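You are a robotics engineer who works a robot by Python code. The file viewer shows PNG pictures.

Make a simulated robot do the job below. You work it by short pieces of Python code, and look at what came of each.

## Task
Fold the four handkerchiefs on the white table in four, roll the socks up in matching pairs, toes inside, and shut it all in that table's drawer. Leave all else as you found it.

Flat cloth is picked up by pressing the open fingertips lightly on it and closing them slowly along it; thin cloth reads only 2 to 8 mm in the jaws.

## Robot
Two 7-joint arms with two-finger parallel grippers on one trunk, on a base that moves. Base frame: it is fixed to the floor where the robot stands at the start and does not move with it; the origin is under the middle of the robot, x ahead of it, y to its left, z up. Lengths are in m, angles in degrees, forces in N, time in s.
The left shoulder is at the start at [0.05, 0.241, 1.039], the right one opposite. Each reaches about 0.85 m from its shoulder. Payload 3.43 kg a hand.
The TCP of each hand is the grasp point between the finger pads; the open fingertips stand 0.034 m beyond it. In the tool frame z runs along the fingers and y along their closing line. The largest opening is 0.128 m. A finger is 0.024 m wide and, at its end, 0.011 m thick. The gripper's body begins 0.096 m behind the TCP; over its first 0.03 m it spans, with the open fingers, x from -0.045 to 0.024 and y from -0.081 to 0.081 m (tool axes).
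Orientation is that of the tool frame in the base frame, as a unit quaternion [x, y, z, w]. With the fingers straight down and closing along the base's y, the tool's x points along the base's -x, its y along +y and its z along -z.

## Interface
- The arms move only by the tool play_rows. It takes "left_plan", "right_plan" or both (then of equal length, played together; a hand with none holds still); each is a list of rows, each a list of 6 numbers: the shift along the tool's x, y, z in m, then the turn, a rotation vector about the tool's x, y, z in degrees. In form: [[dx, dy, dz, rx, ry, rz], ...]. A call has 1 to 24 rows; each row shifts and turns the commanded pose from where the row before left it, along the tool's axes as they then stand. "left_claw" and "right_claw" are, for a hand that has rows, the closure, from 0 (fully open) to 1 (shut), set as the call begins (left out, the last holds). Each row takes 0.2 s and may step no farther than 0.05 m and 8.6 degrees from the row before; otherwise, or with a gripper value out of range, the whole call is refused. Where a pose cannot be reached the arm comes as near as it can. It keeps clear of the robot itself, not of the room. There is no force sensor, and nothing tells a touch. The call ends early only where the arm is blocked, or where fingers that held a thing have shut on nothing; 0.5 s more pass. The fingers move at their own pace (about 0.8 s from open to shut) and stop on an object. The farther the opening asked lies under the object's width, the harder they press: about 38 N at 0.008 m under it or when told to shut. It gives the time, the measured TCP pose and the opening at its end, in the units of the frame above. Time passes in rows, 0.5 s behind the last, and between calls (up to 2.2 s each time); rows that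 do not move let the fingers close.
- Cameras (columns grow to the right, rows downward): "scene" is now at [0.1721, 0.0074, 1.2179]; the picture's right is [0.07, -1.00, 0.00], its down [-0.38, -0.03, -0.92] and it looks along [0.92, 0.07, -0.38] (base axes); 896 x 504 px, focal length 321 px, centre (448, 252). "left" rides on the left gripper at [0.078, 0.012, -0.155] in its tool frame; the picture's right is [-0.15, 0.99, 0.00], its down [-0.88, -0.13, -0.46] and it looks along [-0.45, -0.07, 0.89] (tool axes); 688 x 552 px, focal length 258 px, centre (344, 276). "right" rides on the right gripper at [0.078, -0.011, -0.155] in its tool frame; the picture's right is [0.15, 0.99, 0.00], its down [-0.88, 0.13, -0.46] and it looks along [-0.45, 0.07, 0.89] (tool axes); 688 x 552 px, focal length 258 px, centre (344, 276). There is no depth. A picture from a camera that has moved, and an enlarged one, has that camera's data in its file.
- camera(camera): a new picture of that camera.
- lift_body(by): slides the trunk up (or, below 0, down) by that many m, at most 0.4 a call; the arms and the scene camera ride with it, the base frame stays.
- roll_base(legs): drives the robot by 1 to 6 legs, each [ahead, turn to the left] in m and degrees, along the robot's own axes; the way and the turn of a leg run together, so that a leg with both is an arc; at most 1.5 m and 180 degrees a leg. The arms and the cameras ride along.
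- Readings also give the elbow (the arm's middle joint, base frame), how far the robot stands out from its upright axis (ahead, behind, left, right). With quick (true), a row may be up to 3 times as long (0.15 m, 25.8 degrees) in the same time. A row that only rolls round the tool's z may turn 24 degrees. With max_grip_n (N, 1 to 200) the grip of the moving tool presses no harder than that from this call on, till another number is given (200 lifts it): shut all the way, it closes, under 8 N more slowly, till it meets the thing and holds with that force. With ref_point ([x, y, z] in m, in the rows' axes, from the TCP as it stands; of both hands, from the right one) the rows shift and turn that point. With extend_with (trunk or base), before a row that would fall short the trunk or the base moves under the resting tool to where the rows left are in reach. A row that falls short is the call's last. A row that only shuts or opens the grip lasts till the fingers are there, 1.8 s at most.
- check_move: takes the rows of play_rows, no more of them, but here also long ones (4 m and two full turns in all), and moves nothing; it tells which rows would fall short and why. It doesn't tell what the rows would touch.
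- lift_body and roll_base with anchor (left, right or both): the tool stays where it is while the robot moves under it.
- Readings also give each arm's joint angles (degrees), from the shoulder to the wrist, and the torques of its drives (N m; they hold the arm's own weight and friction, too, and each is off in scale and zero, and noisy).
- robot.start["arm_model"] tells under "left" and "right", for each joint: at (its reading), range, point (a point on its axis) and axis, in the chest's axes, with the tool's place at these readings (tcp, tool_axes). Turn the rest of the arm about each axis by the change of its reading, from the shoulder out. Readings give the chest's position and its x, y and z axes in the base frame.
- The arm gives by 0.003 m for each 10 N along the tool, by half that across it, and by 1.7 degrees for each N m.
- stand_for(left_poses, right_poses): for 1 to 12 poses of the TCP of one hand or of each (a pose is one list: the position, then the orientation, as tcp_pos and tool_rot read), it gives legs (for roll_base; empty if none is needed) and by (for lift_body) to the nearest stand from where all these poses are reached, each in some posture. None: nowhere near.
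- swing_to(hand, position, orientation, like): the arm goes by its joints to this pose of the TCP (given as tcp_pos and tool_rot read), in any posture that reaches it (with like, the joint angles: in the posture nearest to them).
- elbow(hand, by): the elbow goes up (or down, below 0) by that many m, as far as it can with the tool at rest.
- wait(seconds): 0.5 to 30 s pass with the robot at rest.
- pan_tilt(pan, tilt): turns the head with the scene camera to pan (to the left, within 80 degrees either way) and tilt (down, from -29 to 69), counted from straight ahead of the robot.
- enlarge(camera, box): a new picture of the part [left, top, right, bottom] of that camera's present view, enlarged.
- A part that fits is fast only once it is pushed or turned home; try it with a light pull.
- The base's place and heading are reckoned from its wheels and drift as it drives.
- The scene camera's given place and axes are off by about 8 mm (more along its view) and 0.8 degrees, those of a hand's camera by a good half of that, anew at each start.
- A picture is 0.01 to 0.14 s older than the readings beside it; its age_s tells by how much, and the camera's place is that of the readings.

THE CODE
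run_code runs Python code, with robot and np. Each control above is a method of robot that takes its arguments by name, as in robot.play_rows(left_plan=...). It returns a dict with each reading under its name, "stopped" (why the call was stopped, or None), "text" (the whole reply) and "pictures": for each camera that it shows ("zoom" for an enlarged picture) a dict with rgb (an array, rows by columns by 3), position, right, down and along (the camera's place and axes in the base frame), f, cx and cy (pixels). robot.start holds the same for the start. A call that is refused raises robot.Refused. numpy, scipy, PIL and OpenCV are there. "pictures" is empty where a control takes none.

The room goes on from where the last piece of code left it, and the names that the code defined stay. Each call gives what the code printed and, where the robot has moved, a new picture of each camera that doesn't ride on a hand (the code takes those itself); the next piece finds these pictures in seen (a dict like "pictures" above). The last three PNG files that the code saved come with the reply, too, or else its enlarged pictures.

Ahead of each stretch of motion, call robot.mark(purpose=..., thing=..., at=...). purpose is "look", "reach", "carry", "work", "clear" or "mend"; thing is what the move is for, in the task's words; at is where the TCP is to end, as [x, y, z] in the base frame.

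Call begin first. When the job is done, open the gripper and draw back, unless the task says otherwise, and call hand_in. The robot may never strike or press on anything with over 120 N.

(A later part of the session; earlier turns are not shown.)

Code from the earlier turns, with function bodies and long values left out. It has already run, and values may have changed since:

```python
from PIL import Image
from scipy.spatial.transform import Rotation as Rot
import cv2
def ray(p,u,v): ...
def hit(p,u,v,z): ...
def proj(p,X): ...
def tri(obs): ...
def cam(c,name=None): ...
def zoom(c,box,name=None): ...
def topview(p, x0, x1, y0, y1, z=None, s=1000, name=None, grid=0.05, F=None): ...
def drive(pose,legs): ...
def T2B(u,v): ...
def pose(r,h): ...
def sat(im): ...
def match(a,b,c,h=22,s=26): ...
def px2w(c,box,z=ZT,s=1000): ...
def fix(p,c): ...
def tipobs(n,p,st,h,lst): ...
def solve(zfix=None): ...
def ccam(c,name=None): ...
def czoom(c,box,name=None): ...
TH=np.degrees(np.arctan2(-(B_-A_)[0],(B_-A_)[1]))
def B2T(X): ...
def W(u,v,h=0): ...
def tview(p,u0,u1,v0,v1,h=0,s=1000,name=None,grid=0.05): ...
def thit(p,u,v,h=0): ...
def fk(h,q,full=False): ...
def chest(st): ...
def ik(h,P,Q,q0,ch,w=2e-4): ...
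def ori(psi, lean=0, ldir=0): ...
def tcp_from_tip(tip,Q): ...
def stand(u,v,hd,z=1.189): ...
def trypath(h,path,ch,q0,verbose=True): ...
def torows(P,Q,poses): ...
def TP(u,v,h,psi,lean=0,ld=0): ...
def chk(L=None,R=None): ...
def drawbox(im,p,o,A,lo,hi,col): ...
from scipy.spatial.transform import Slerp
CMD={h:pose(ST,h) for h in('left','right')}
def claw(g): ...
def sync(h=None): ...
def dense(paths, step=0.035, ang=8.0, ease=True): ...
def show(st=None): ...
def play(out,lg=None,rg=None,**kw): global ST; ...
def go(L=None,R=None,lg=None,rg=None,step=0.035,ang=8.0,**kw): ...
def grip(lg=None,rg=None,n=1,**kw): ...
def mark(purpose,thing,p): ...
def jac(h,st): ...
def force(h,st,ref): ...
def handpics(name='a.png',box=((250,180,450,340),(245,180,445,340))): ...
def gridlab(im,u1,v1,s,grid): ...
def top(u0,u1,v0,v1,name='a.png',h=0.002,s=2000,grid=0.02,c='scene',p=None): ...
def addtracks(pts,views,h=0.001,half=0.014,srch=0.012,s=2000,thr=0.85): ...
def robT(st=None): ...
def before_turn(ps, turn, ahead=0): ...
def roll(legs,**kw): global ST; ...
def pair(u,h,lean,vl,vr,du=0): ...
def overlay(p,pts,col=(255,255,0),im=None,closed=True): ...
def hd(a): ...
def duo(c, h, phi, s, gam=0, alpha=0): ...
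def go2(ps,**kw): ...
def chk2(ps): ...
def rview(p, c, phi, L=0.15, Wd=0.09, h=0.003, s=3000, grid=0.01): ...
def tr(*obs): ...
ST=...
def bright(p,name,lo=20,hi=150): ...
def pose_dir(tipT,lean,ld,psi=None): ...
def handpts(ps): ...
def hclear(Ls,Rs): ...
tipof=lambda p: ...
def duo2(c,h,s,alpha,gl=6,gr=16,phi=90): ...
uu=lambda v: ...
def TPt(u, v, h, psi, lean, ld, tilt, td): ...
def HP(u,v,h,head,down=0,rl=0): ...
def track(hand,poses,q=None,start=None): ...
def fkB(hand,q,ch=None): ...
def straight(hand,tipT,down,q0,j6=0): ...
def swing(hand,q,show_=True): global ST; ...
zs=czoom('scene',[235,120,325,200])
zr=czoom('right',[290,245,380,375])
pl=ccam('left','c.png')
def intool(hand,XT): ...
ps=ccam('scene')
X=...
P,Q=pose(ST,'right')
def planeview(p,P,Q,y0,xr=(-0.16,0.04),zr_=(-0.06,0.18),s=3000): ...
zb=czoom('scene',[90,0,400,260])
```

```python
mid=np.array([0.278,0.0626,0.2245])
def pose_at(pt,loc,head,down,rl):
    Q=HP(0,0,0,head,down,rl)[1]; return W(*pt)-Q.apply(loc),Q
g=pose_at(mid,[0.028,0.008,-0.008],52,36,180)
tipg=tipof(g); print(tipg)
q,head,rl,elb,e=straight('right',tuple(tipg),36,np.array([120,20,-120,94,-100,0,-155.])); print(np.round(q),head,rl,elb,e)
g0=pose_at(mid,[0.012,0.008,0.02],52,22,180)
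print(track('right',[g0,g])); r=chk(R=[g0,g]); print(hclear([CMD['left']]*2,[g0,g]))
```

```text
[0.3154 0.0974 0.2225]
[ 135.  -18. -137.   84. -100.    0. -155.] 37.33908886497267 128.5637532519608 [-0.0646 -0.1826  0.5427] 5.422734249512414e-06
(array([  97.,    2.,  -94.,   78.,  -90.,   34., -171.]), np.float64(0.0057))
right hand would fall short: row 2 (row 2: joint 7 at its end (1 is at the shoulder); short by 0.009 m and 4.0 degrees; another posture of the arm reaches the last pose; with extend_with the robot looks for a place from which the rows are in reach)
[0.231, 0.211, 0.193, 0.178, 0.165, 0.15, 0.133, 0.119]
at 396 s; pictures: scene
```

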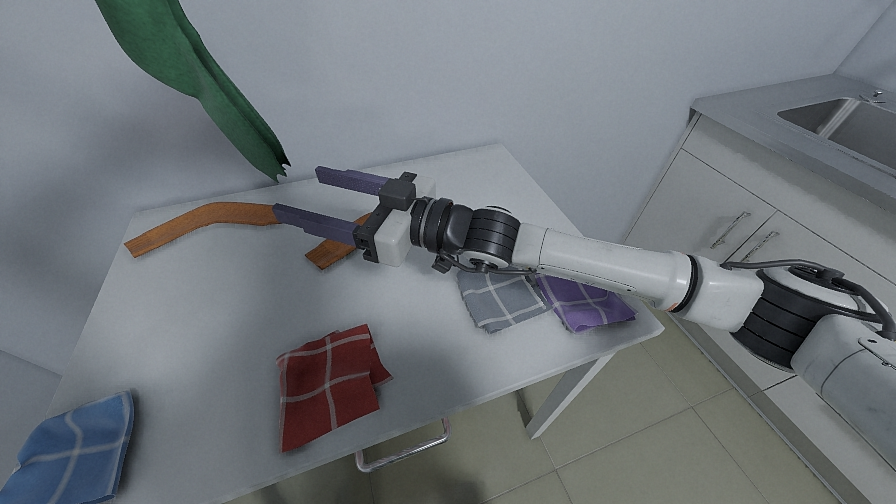

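```python
for hdg,rl in[(44,180),(44,186),(48,186),(58,180),(52,190)]:
    g=pose_at(mid,[0.028,0.008,-0.008],hdg,35,rl); g0=pose_at(mid,[0.010,0.008,0.022],(hdg+52)/2,20,(rl+180)/2)
    print(hdg,rl,track('right',[g0,g]),end=' '); r=chk(R=[g0,g])
```

```text
44 180 (array([  94.,    2.,  -89.,   81., -106.,   39., -156.]), np.float64(0.0)) every row is in reach
44 186 (array([  92.,    2.,  -87.,   81., -107.,   40., -151.]), np.float64(0.0)) every row is in reach
48 186 (array([  95.,    2.,  -91.,   79.,  -96.,   36., -160.]), np.float64(0.0)) every row is in reach
58 180 (array([  98.,    3.,  -96.,   80.,  -90.,   30., -171.]), np.float64(0.0224)) right hand would fall short: row 2 (row 2: the arm would meet the robot's body; short by 0.008 m and 3.0 degrees; another posture of the arm reaches the last pose; with extend_with the robot looks for a place from which the rows are in reach)
52 190 (array([  96.,    2.,  -93.,   76.,  -85.,   34., -167.]), np.float64(0.0)) every row is in reach
at 396 s; pictures: scene
```

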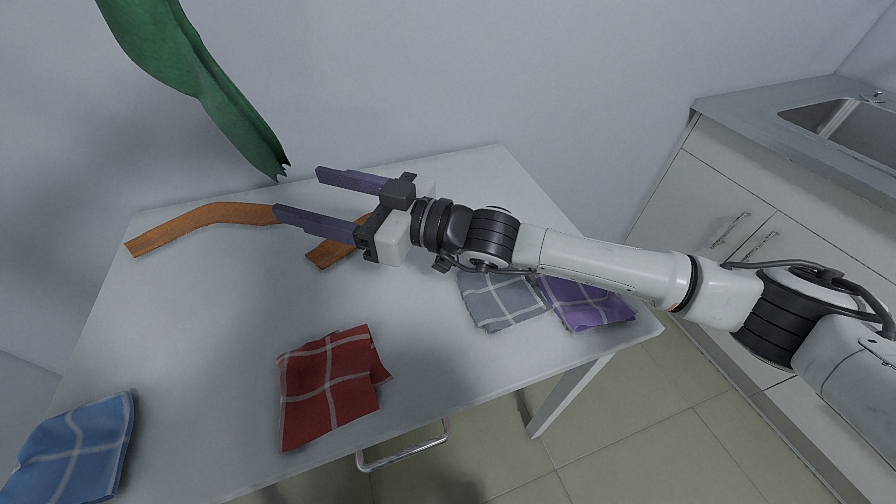

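```python
g=pose_at(mid,[0.028,0.008,-0.008],44,35,180); g0=pose_at(mid,[0.010,0.008,0.022],48,20,180)
mark('reach','green socks',g)
go(R=[g0,g],rg=0.06,step=0.02,ang=6); show()
zs=czoom('scene',[200,70,380,230]); bright(zs,'a.png',10,170)
zr=czoom('right',[230,200,450,400]); bright(zr,'b.png',5,140)
```

```text
left tip [0.3108 0.1204 0.461 ] gap 0.0059 err mm [0.9 0.6 1.1] q [142, 47, -97, 104, -94, 98, 150] tq [8.34, -3.62, 4.62, -3.58]
right tip [0.3213 0.0918 0.223 ] gap 0.0602 err mm [ 1.4  0.1 -0.3] q [93, 2, -89, 80, -106, 40, -156] tq [15.54, 0.7, 6.85, -0.75]
t 397.8 stopped None chest z 1.1868
at 398 s; pictures: scene, a.png, b.png
```

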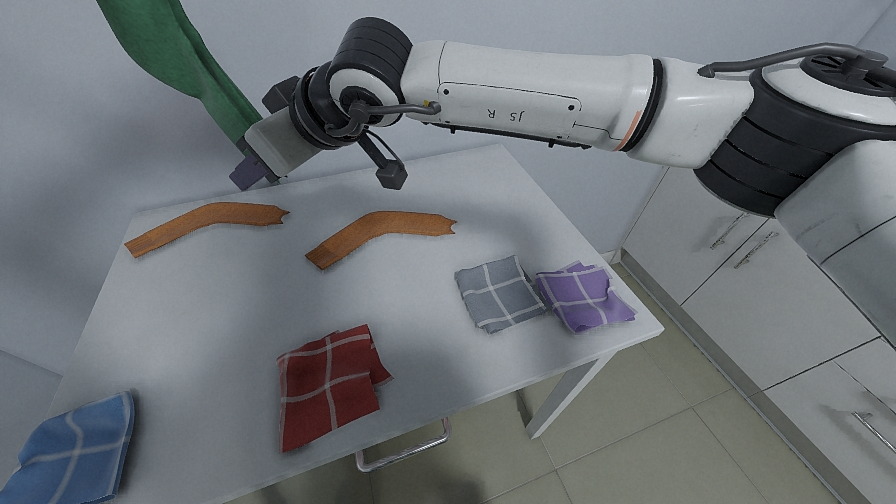

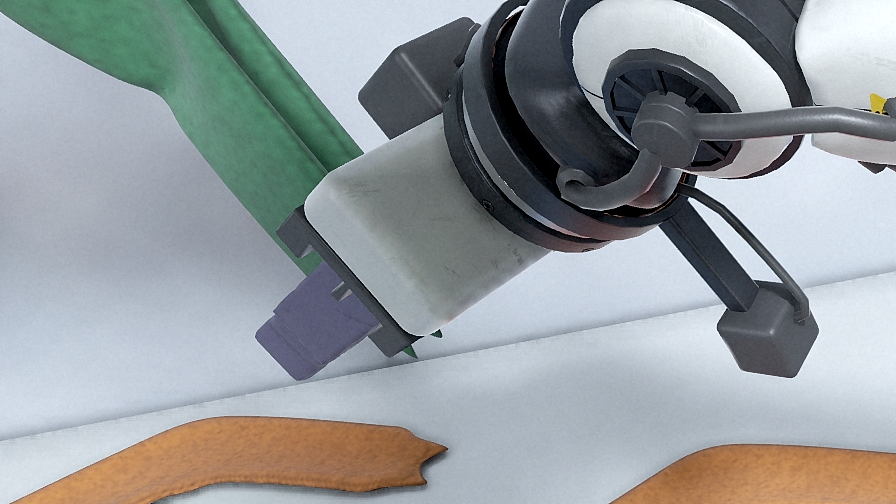

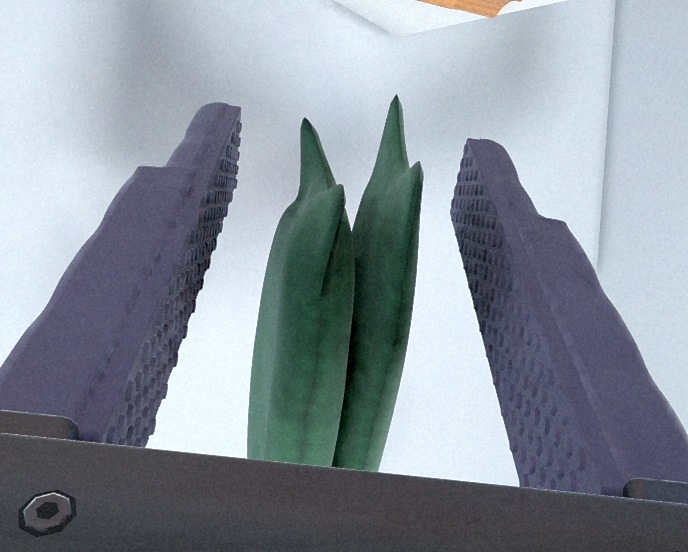

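```python
R=[HP(0.325,0.06,0.24,45,22,181),HP(0.33,0.035,0.26,46,6,182),HP(0.33,0.02,0.275,46,-8,183)]
L=[TP(0.275,0.10,0.445,70,40,0),TP(0.215,0.10,0.375,56,24,-10),TP(0.195,0.10,0.28,46,8,-20)]
print(track('right',R),track('left',L),min(hclear(L,R)))
r=chk(L=L,R=R)
if 'every row' in r['text']:
    grip(rg=0.0,max_grip_n=20); show()
    zr=czoom('right',[230,200,450,400]); bright(zr,'b.png',5,140)
```

```text
(array([  62.,   17.,  -73.,   89., -137.,   -1., -158.]), np.float64(0.0)) (array([126.,  51., -96., 110., -68.,  99., 126.]), np.float64(0.0)) 0.115
every row is in reach
left tip [0.3108 0.1205 0.461 ] gap 0.0059 err mm [0.9 0.7 1.1] q [142, 47, -97, 104, -94, 98, 150] tq [8.84, -4.0, 4.56, -3.31]
right tip [0.3213 0.0917 0.223 ] gap 0.0039 err mm [ 1.4 -0.  -0.3] q [93, 2, -89, 81, -107, 39, -155] tq [15.64, -0.06, 6.93, -0.75]
t 401.2 stopped None chest z 1.1868
at 401 s; pictures: scene, b.png
```

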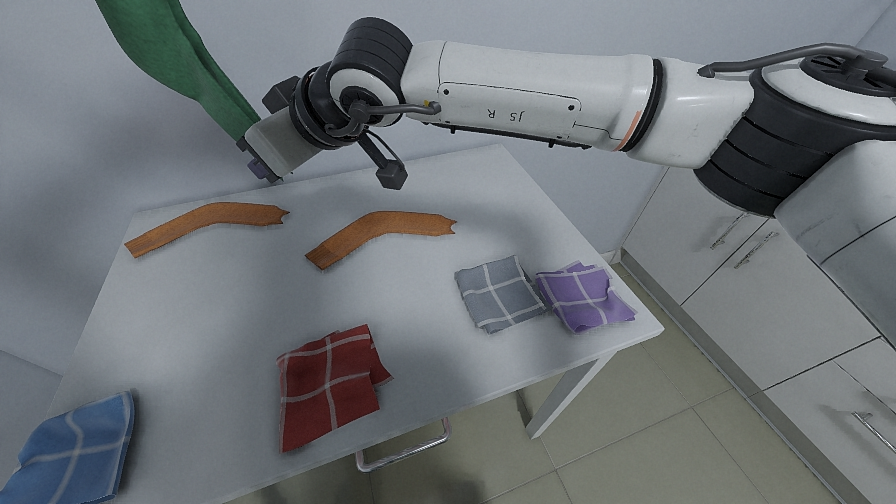

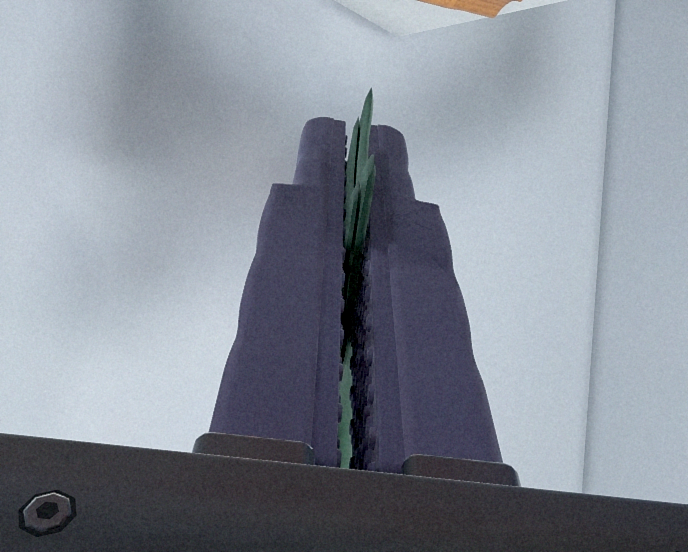

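```python
mark('work','green socks',R[-1])
go(L=L,R=R,step=0.022,ang=6); show()
zs=czoom('scene',[130,30,450,260]); bright(zs,'a.png',10,190)
pl=ccam('left','b.png'); pr=ccam('right','c.png')
```

```text
left tip [0.1959 0.1012 0.2808] gap 0.0059 err mm [0.8 1.2 0.8] q [126, 51, -96, 110, -68, 99, 126] tq [10.24, -2.95, 5.23, -2.24]
right tip [0.3306 0.0203 0.2748] gap 0.0039 err mm [ 0.4  0.5 -0.2] q [61, 17, -72, 89, -141, -1, -153] tq [14.78, -2.39, 6.65, 2.45]
t 403.9 stopped None chest z 1.1868
at 404 s; pictures: scene, a.png, b.png, c.png
```

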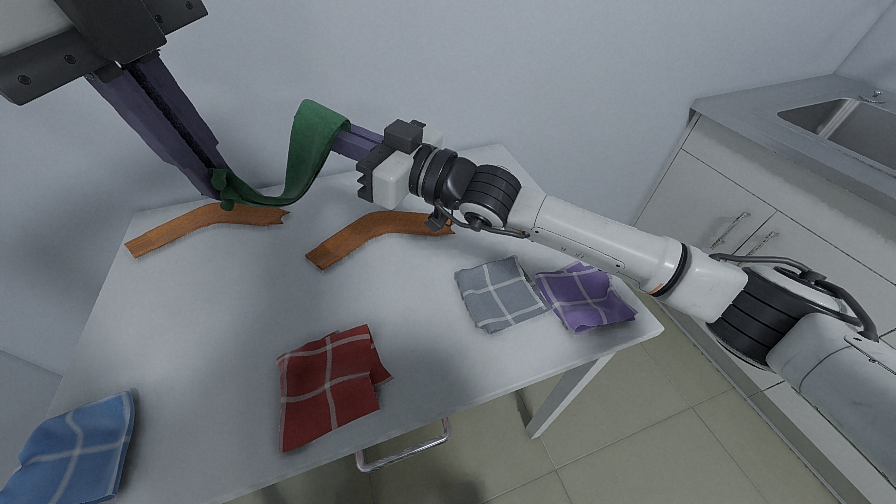

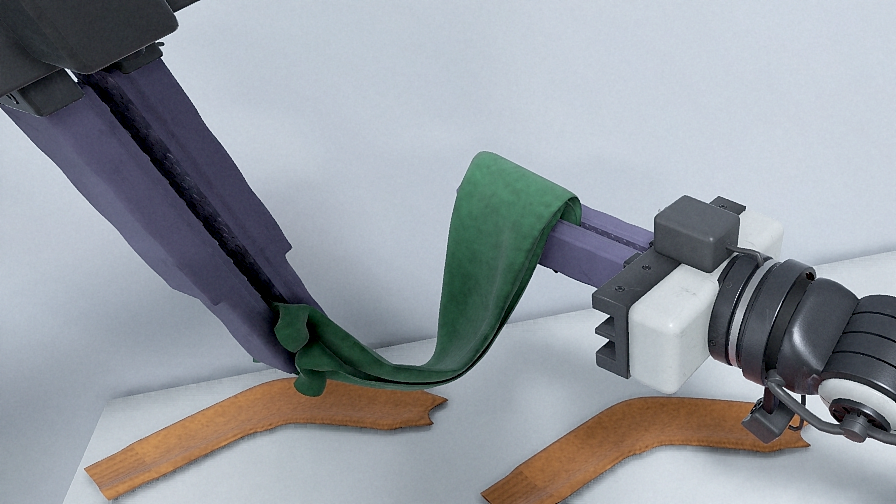

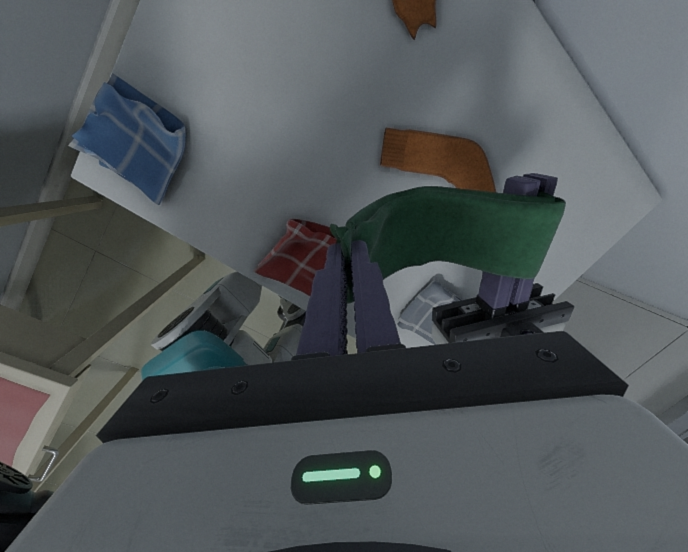

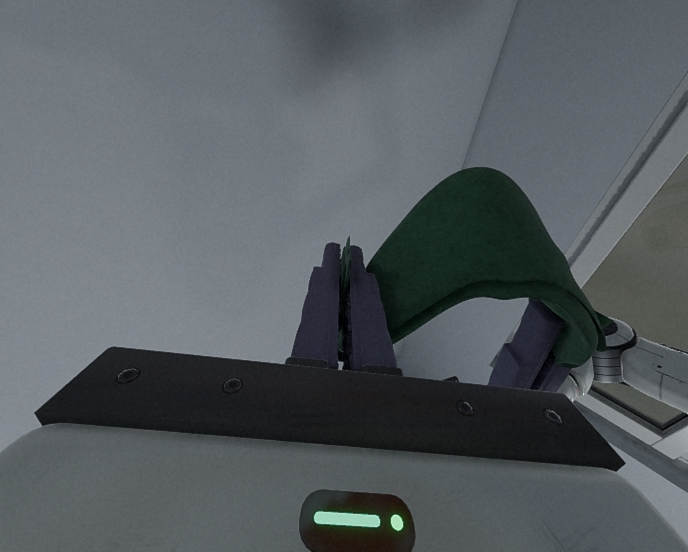

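```python
for tot in(300,360,450,600):
    n=int(np.ceil(tot/30)); r=robot.check_move(right_plan=[[0,0,0,0,0,tot/n]]*n); print(tot,r['text'])
print(ST["right joints allow a turn about the tool's z of"])
P,Q=pose(ST,'right'); print('left tip in right tool',intool('right',tipof(pose(ST,'left'))))
zl=czoom('left',[320,150,600,330],'a.png')
```

```text
300 every row is in reach
360 every row is in reach
450 right hand would fall short: row 13 (row 13: joint 7 at its end (1 is at the shoulder); short by 0.001 m and 18.0 degrees; another posture of the arm reaches the last pose; with extend_with the robot looks for a place from which the rows are in reach)
600 right hand would fall short: row 13 (row 13: joint 7 at its end (1 is at the shoulder); short by 0.001 m and 18.0 degrees; another posture of the arm reaches the last pose; with extend_with the robot looks for a place from which the rows are in reach)
[360.0, -40.0]
left tip in right tool [-0.002   0.1532 -0.0012]
at 404 s; pictures: scene, a.png
```

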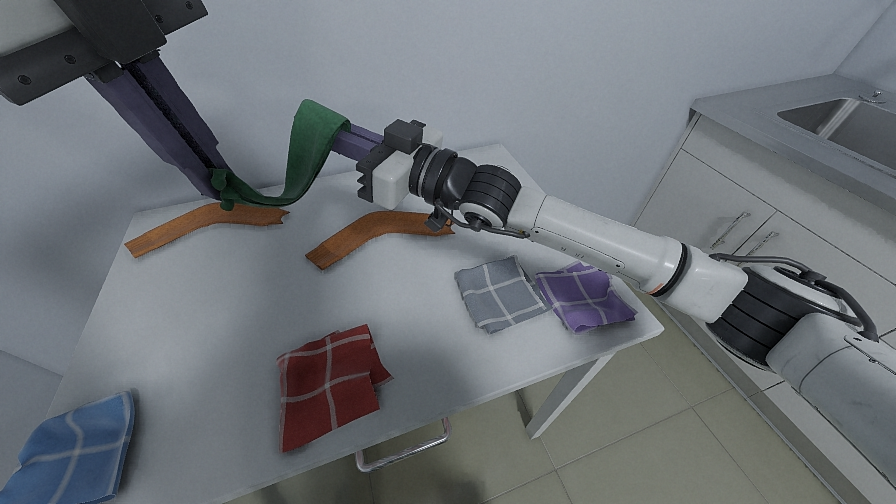

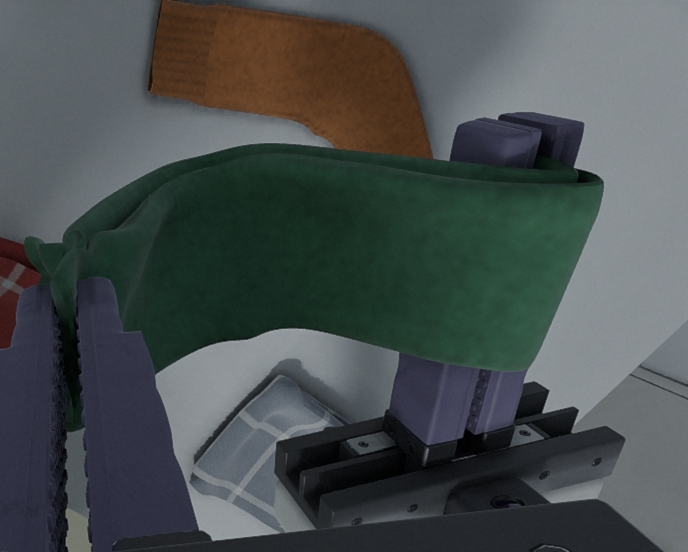

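```python
PW,QW=CMD['right']; QW0=QW
def rolled(a): return (PW,QW0*Rot.from_euler('z',a,degrees=True))
def feed(y,z=0.0,x=0.0,psi=46,lean=8,ld=-20):
    t=B2T(PW+QW0.apply([x,y,z])); return TP(*t,psi,lean,ld)
def wind(a0,a1,Lend=None,n=None,**kw):
    n=n or int(np.ceil(abs(a1-a0)/15))
    out={'right':[rolled(a) for a in np.linspace(a0,a1,n+1)[1:]]}
    if Lend is not None:
        P0,Q0=CMD['left']; sl=Slerp([0,1],Rot.concatenate([Q0,Lend[1]]))
        out['left']=[(P0+(Lend[0]-P0)*t,sl(t)) for t in np.linspace(0,1,n+1)[1:]]
    return play(out,**kw)
wind(0,120,feed(0.138,-0.002)); show()
zs=czoom('scene',[180,50,420,230]); bright(zs,'a.png',10,190)
zl=czoom('left',[320,140,600,340],'b.png')
```

```text
left tip [0.2063 0.0899 0.2788] gap 0.0059 err mm [0.7 0.5 1.7] q [125, 48, -96, 107, -69, 98, 125] tq [10.19, -2.52, 5.04, -2.41]
right tip [0.331  0.0198 0.2749] gap 0.0039 err mm [ 0.8  0.  -0.3] q [67, 18, -80, 89, -92, -7, -76] tq [15.26, -1.05, 6.44, 1.63]
t 406.0 stopped None chest z 1.1868
at 406 s; pictures: scene, a.png, b.png
```

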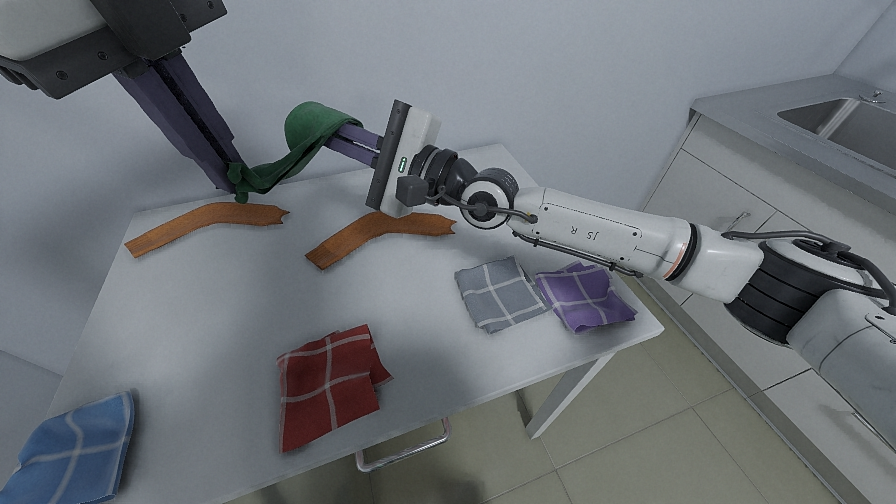

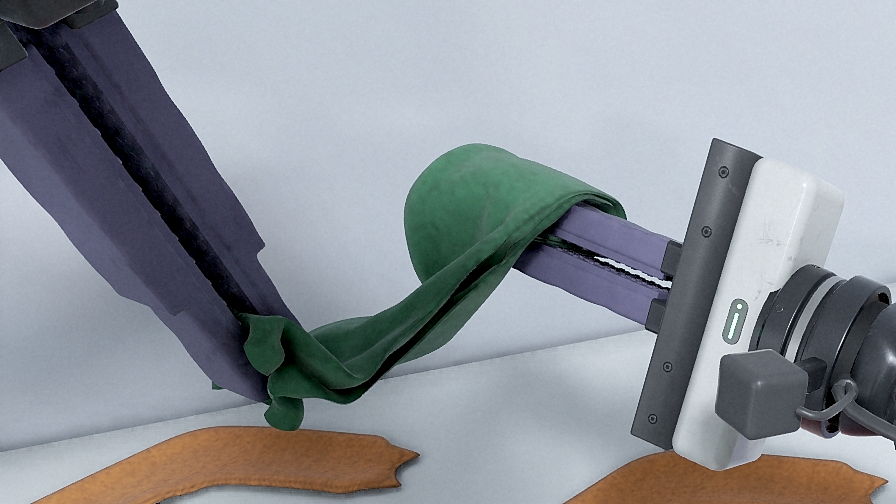

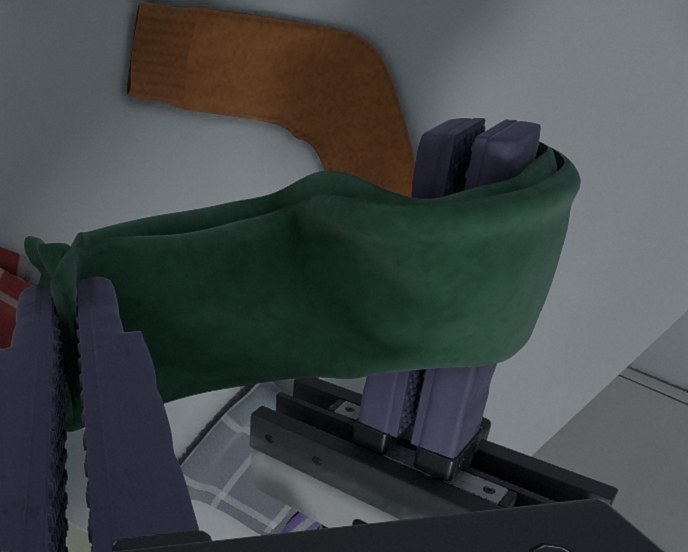

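```python
wind(120,240,feed(0.094,0.0,0.004)); show()
zs=czoom('scene',[180,50,420,230]); bright(zs,'a.png',10,190)
zl=czoom('left',[300,140,560,340],'b.png')
pr=ccam('right','c.png')
```

```text
left tip [0.2401 0.0616 0.2719] gap 0.0059 err mm [1.1 0.5 0.7] q [122, 42, -98, 99, -71, 96, 122] tq [10.88, -1.86, 5.03, -1.36]
right tip [0.3308 0.02   0.2742] gap 0.0039 err mm [ 0.7  0.1 -0.8] q [69, 19, -82, 88, -92, -8, 45] tq [16.38, -0.42, 7.46, 1.12]
t 408.5 stopped None chest z 1.1878
at 409 s; pictures: scene, a.png, b.png, c.png
```

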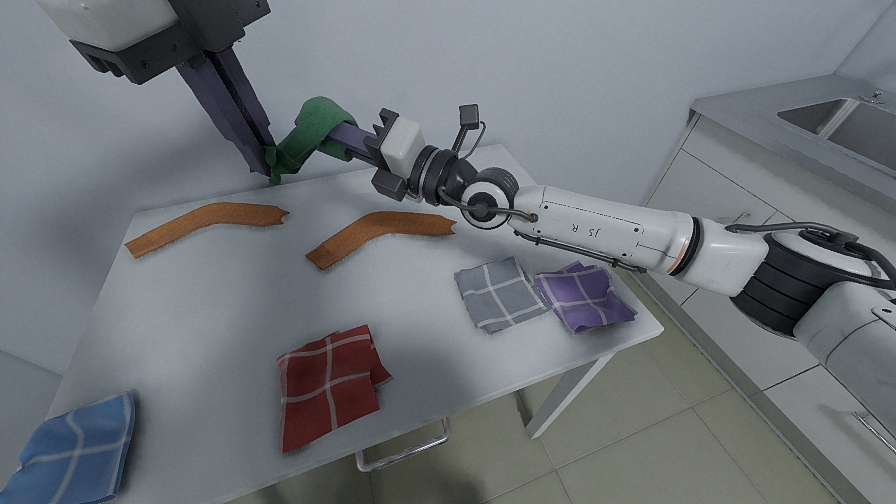

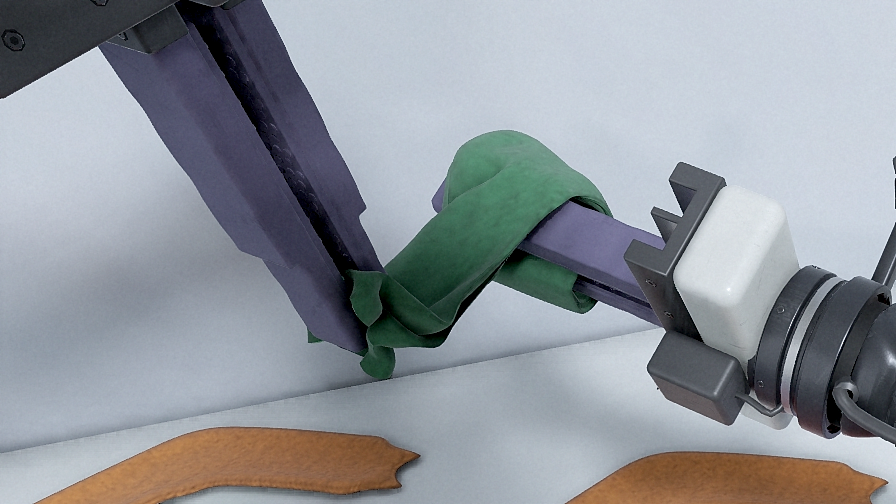

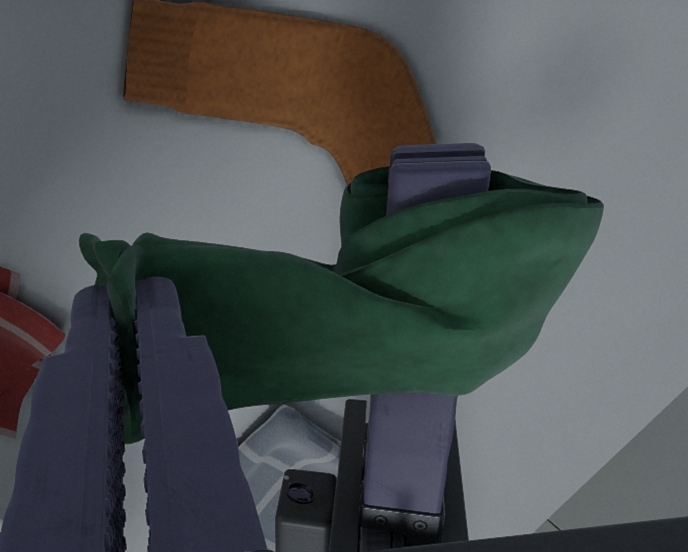

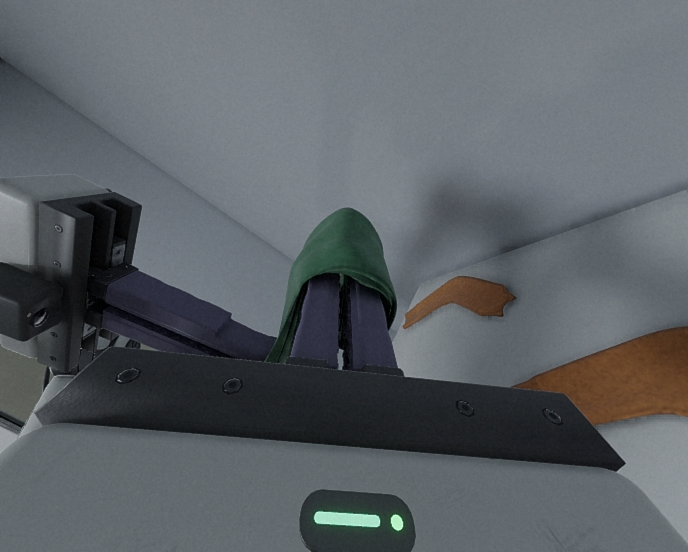

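```python
wind(240,320,feed(0.064,0.002,0.008)); show(); print(ST["right joints allow a turn about the tool's z of"])
zs=czoom('scene',[200,60,420,220]); bright(zs,'a.png',10,190)
zl=czoom('left',[290,150,510,330],'b.png')
pr=czoom('right',[230,170,470,400],'c.png')
for tot in(45,90,150,220):
    n=int(np.ceil(tot/15)); r=robot.check_move(right_plan=[[0,0,0,0,0,tot/n]]*n); print(tot,r['text'])
```

```text
left tip [0.2633 0.0422 0.2682] gap 0.0059 err mm [1.  0.1 2.2] q [120, 38, -98, 92, -72, 95, 119] tq [10.49, -1.72, 4.42, -1.69]
right tip [0.3312 0.0204 0.2732] gap 0.0039 err mm [ 0.9  0.7 -1.9] q [68, 19, -81, 89, -89, -8, 121] tq [16.15, -0.41, 8.37, 0.86]
t 411.0 stopped None chest z 1.1868
[310.0, -360.0]
45 every row is in reach
90 every row is in reach
150 every row is in reach
220 right hand would fall short: row 4 (row 4: joint 7 at its end (1 is at the shoulder); short by 0.0 m and 7.0 degrees; another posture of the arm reaches the last pose; with extend_with the robot looks for a place from which the rows are in reach)
at 411 s; pictures: scene, a.png, b.png, c.png
```

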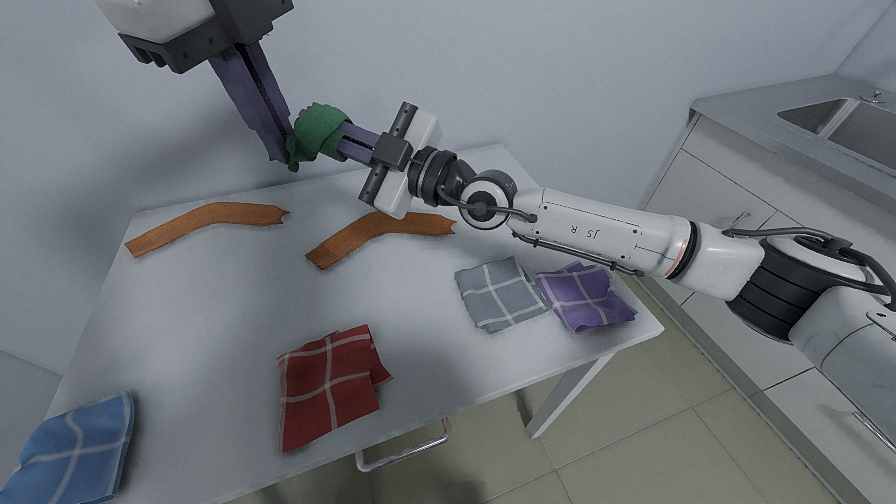

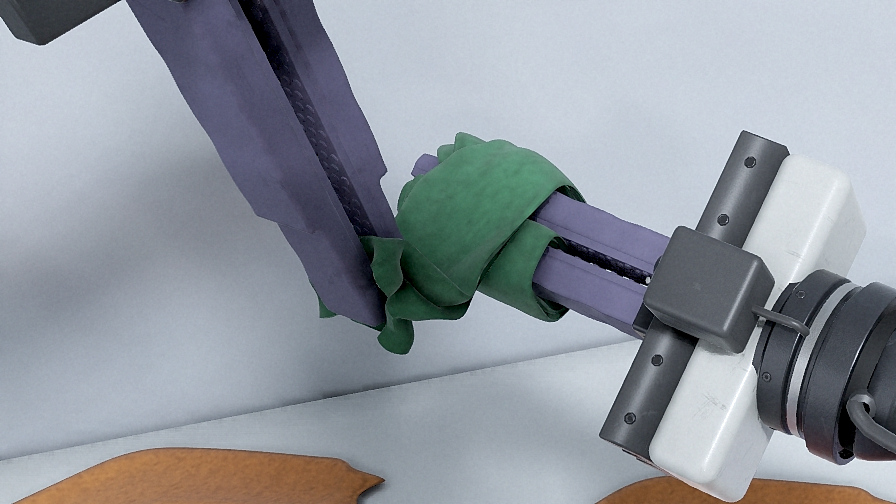

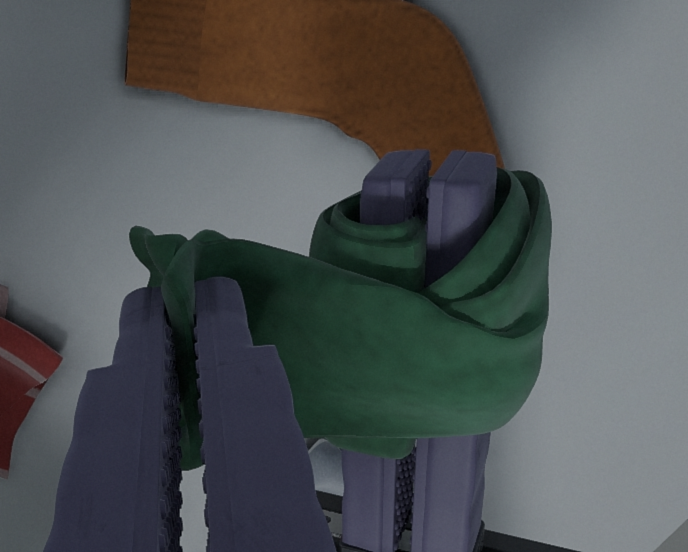

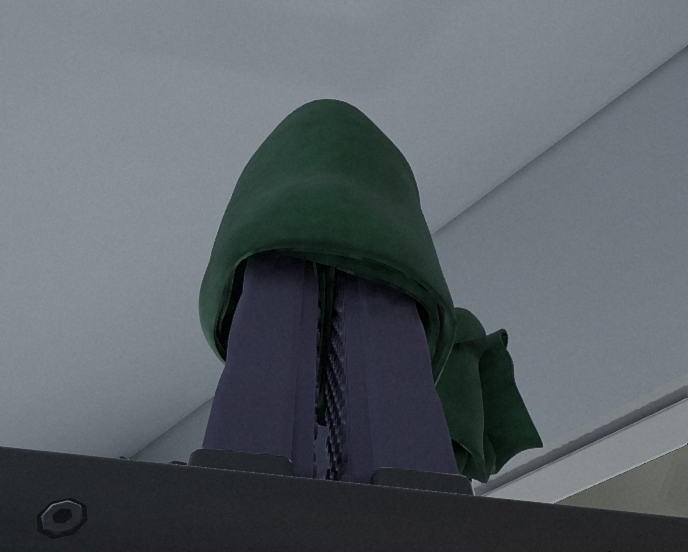

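```python
L=[feed(0.066,0.002,0.006),feed(0.095,0.015,-0.035,46,10,-20),feed(0.10,0.05,-0.06,46,14,20)]
r=chk(L=L)
if 'every row' in r['text']:
    mark('clear','green socks',L[-1])
    go(L=L,lg=0.016,step=[0.001,0.015,0.02],max_grip_n=200); show()
    zs=czoom('scene',[200,60,420,220]); bright(zs,'a.png',10,190)
    pl=ccam('left','b.png')
```

```text
every row is in reach
left tip [0.2659 0.0928 0.3427] gap 0.016 err mm [0.8 0.8 1. ] q [131, 38, -100, 89, -72, 106, 115] tq [10.65, -2.04, 5.27, -2.15]
right tip [0.3311 0.0196 0.2746] gap 0.0039 err mm [ 0.8 -0.1 -0.4] q [69, 19, -83, 89, -88, -9, 121] tq [15.86, -0.75, 6.39, 2.09]
t 413.6 stopped None chest z 1.1871
at 415 s; pictures: scene, a.png, b.png
```

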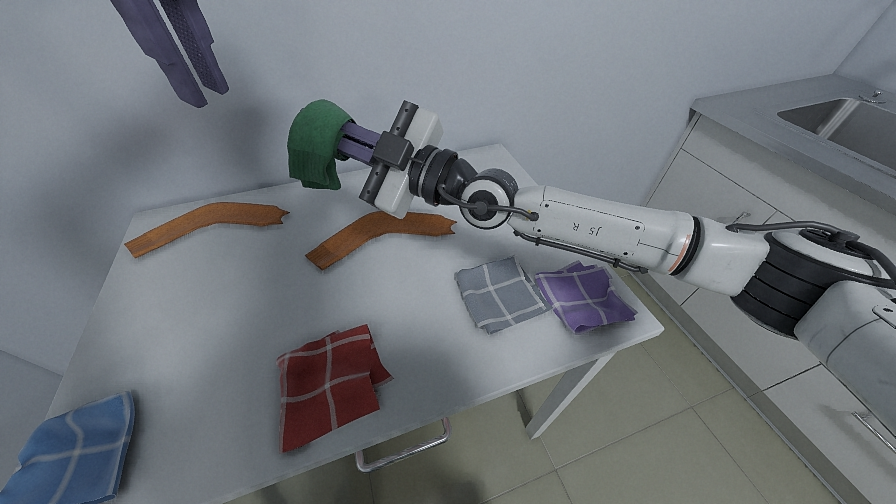

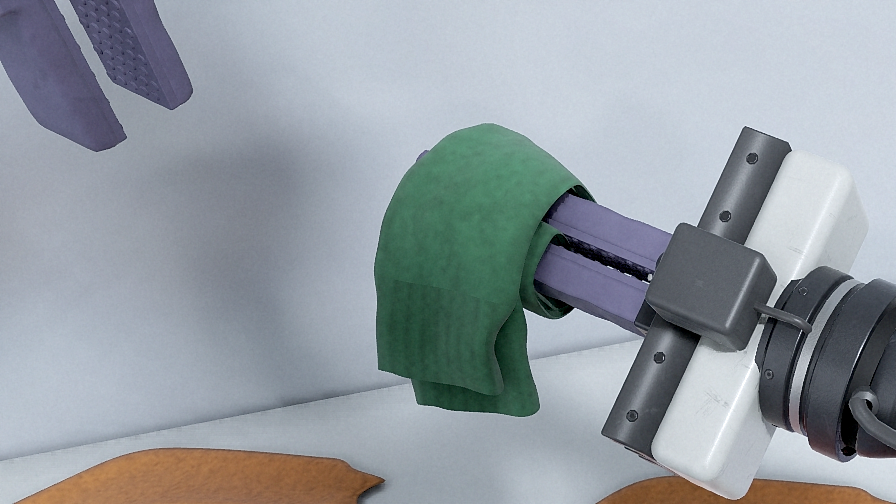

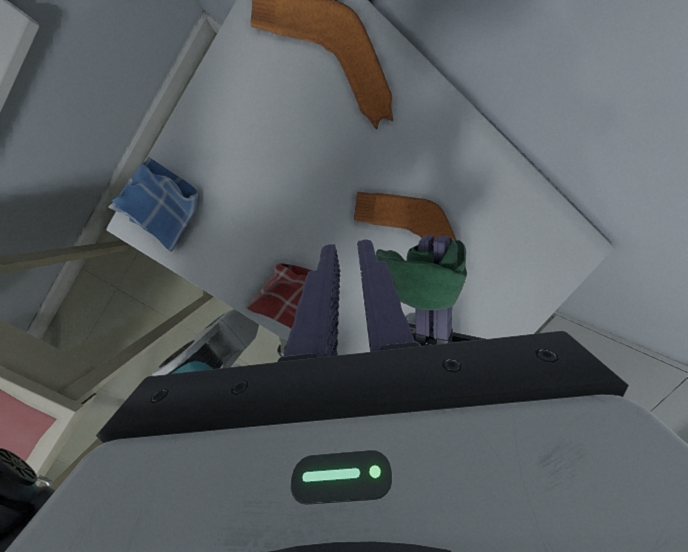

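```python
hdg=52; tipF=np.array([0.32,0.23]); lft=hd(hdg+90)
R=[HP(0.36,0.10,0.20,49,8,128),HP(*(tipF-0.085*lft),0.095,hdg,26,112),HP(*(tipF-0.04*lft),0.052,hdg,30,110),HP(*tipF,0.026,hdg,30,108)]
def fork(Rp,z,up,lean=28,head=hdg,dy=0):
    P,Q=Rp; c=B2T(P+Q.apply([0,0,z])); Ql=ori(head,lean,head+180)
    tip=W(*c)-Ql.apply([0,0,up])+np.r_[hd(head+90+TH),0]*dy
    return tcp_from_tip(tip,Ql),Ql
L=[TP(0.27,0.19,0.32,50,6,60),TP(0.29,0.26,0.26,52,8,232),TP(0.31,0.26,0.22,52,18,232),fork(R[-1],-0.06,0.11)]
F=fork(R[-1],-0.06,-0.022)
print(track('right',R),track('left',L+[F]),hclear(L+[F],R+[R[-1]]))
print('lowest',[round(min(B2T(x)[2] for x in handpts(p)),3) for p in R])
r=chk(L=L+[F],R=R+[R[-1]])
```

```text
(array([  63.,  -22.,  -91.,   46., -111.,   20.,  104.]), np.float64(0.002)) (array([  94.,   61., -106.,   82.,  -58.,   78.,   86.]), np.float64(0.0)) [0.13, 0.141, 0.152, 0.162, 0.162, 0.164, 0.167, 0.171, 0.172, 0.164, 0.154, 0.141, 0.126, 0.111, 0.099, 0.081, 0.06, 0.045, 0.039, 0.042, 0.04, 0.043, 0.025, 0.012, 0.016]
lowest [np.float64(0.138), np.float64(0.076), np.float64(0.044), np.float64(0.018)]
right hand would fall short: row 2, 3, 4, 5 (row 2: the arm would meet the robot's body; short by 0.016 m and 3.0 degrees; the last pose is in reach with the trunk moved by -0.15 m; with extend_with the robot looks for a place from which the rows are in reach)
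at 415 s; pictures: scene
```

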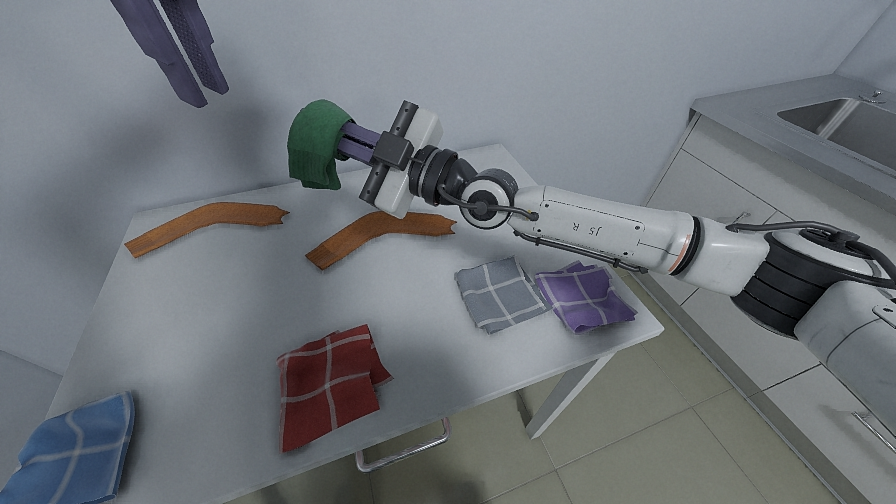

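```python
hdg=42; tipF=np.array([0.25,-0.005]); lft=hd(hdg+90)
R=[HP(0.325,-0.03,0.20,44,10,128),HP(*(tipF-0.08*lft),0.098,hdg,26,112),HP(*(tipF-0.038*lft),0.054,hdg,30,110),HP(*tipF,0.026,hdg,30,108)]
L=[TP(0.265,0.085,0.32,45,6,60),TP(0.26,0.06,0.27,43,8,222),TP(0.255,0.02,0.22,42,20,222),fork(R[-1],-0.06,0.10,30,hdg)]
F=fork(R[-1],-0.06,-0.022,30,hdg)
print(track('right',R),track('left',L+[F]),hclear(L+[F],R+[R[-1]]))
for p in R:
    hp=np.array([B2T(x) for x in handpts(p)]); print(hp[np.argsort(hp[:,2])[:3]].round(3).tolist())
r=chk(L=L+[F],R=R+[R[-1]])
```

```text
(array([ 103.,    1., -145.,   99.,  -36.,  -30.,   81.]), np.float64(0.0)) (array([  90.,   33., -101.,   84.,  -59.,   69.,  104.]), np.float64(0.0)) [0.131, 0.143, 0.156, 0.168, 0.17, 0.178, 0.187, 0.191, 0.181, 0.168, 0.147, 0.12, 0.096, 0.078, 0.062, 0.049, 0.041, 0.042, 0.04, 0.04, 0.022, 0.011, 0.016]
[[0.237, -0.201, 0.144], [0.202, -0.106, 0.145], [0.18, -0.127, 0.15]]
[[0.184, -0.161, 0.079], [0.164, -0.179, 0.093], [0.304, -0.064, 0.098]]
[[0.157, -0.133, 0.046], [0.275, -0.033, 0.054], [0.138, -0.15, 0.061]]
[[0.133, -0.107, 0.018], [0.25, -0.005, 0.026], [0.114, -0.124, 0.033]]
every row is in reach
at 415 s; pictures: scene
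```

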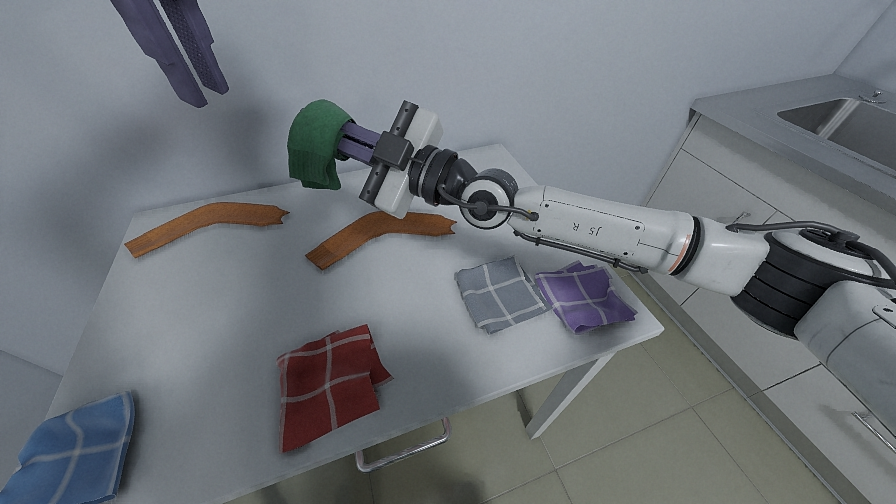

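```python
mark('carry','green socks',R[-1])
go(L=L[:2],R=R[:2],step=0.028,ang=6); show()
zs=czoom('scene',[270,130,520,330]); bright(zs,'a.png',10,190)
pl=ccam('left','b.png'); pr=ccam('right','c.png')
```

```text
left tip [0.2606 0.0609 0.2713] gap 0.016 err mm [0.7 1.  1.2] q [120, 38, -102, 79, -60, 99, 105] tq [12.72, -1.6, 5.59, -1.79]
right tip [ 0.3038 -0.065   0.098 ] gap 0.0039 err mm [ 0.2 -0.4 -0. ] q [101, 19, -130, 93, -53, -12, 89] tq [15.92, -0.5, 5.42, -1.48]
t 417.4 stopped None chest z 1.1871
at 418 s; pictures: scene, a.png, b.png, c.png
```

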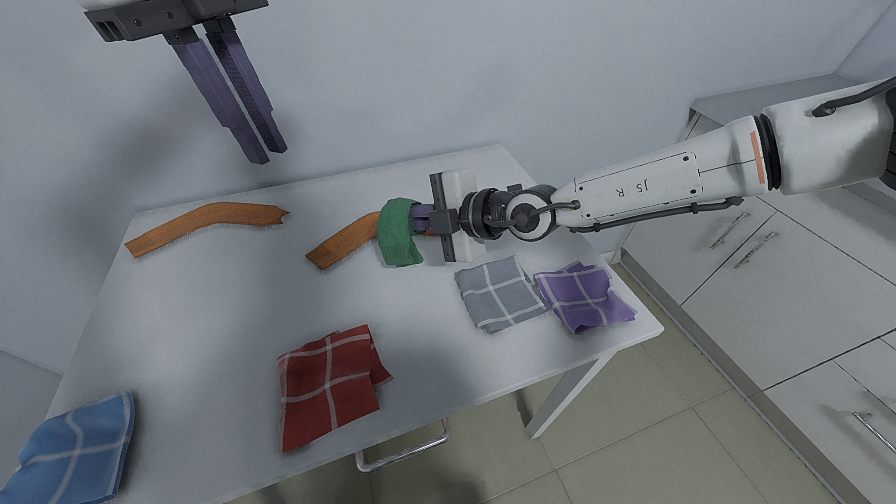

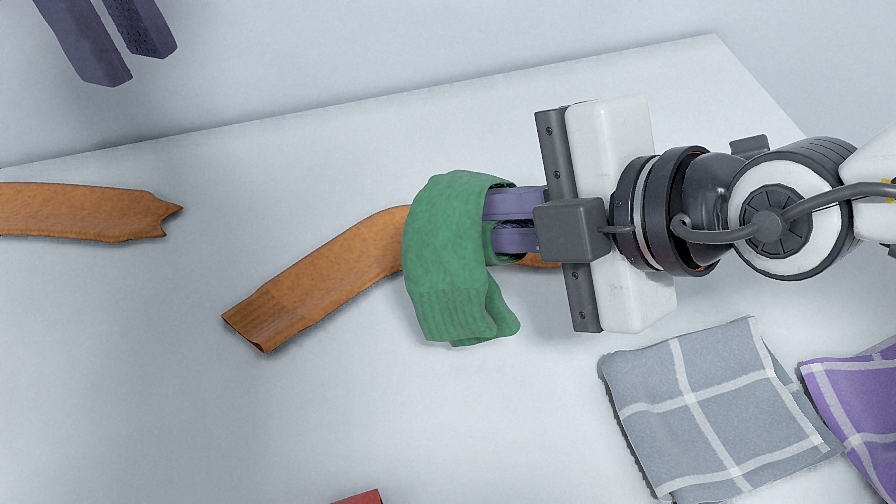

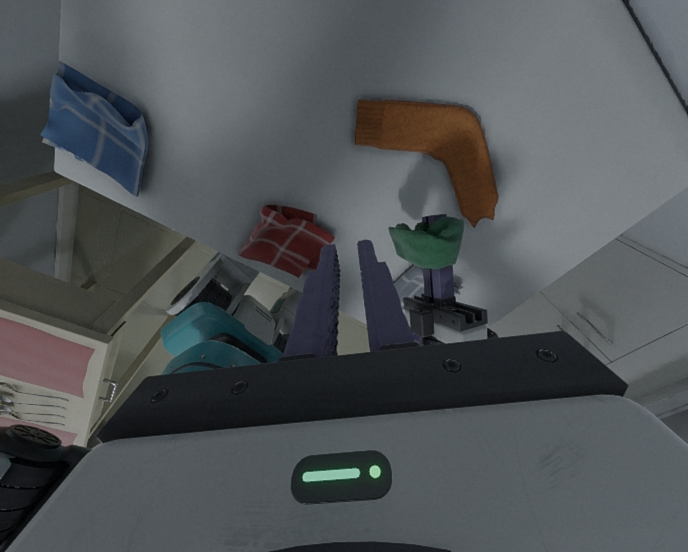

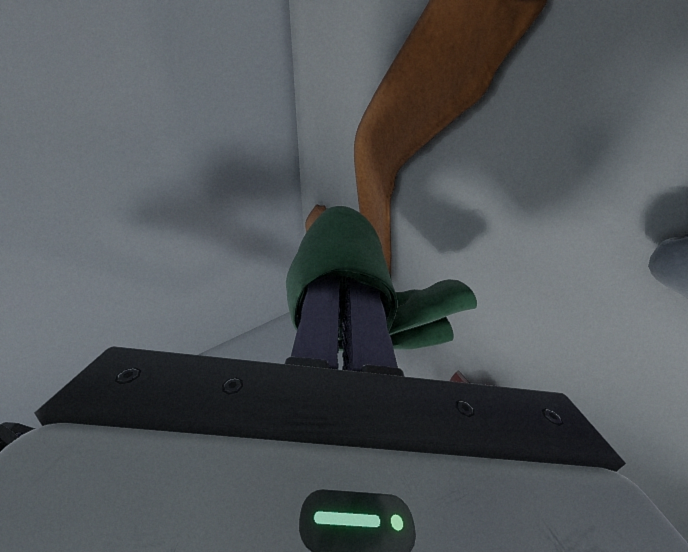

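```python
R2=[HP(*(tipF-0.074*lft),0.074,hdg,28,111),HP(*(tipF-0.034*lft),0.048,hdg,30,110),HP(*tipF,0.026,hdg,30,108)]
L2=[TP(0.26,0.04,0.24,42,15,222),TP(0.26,0.015,0.205,42,24,222),fork(R2[-1],-0.06,0.10,30,hdg)]
print(min(hclear(L2,R2))); r=chk(L=L2,R=R2)
if 'every row' in r['text']:
    go(L=L2,R=R2,lg=0.05,step=0.016,ang=6); show()
    zs=czoom('scene',[330,220,500,340]); bright(zs,'a.png',10,190)
    zl=czoom('left',[260,170,440,340]); bright(zl,'b.png',5,140); zr=czoom('right',[230,170,470,400]); bright(zr,'c.png',5,140)
```

```text
0.041
every row is in reach
left tip [ 0.2282 -0.025   0.1606] gap 0.0498 err mm [1.5 1.  1.1] q [102, 36, -100, 76, -51, 84, 99] tq [13.92, -0.98, 6.13, -1.23]
right tip [ 0.2498 -0.0043  0.0257] gap 0.0039 err mm [-0.4  0.8 -0.3] q [98, 8, -137, 99, -29, -25, 66] tq [14.25, -0.15, 4.53, -0.95]
t 421.2 stopped None chest z 1.1874
at 421 s; pictures: scene, a.png, b.png, c.png
```

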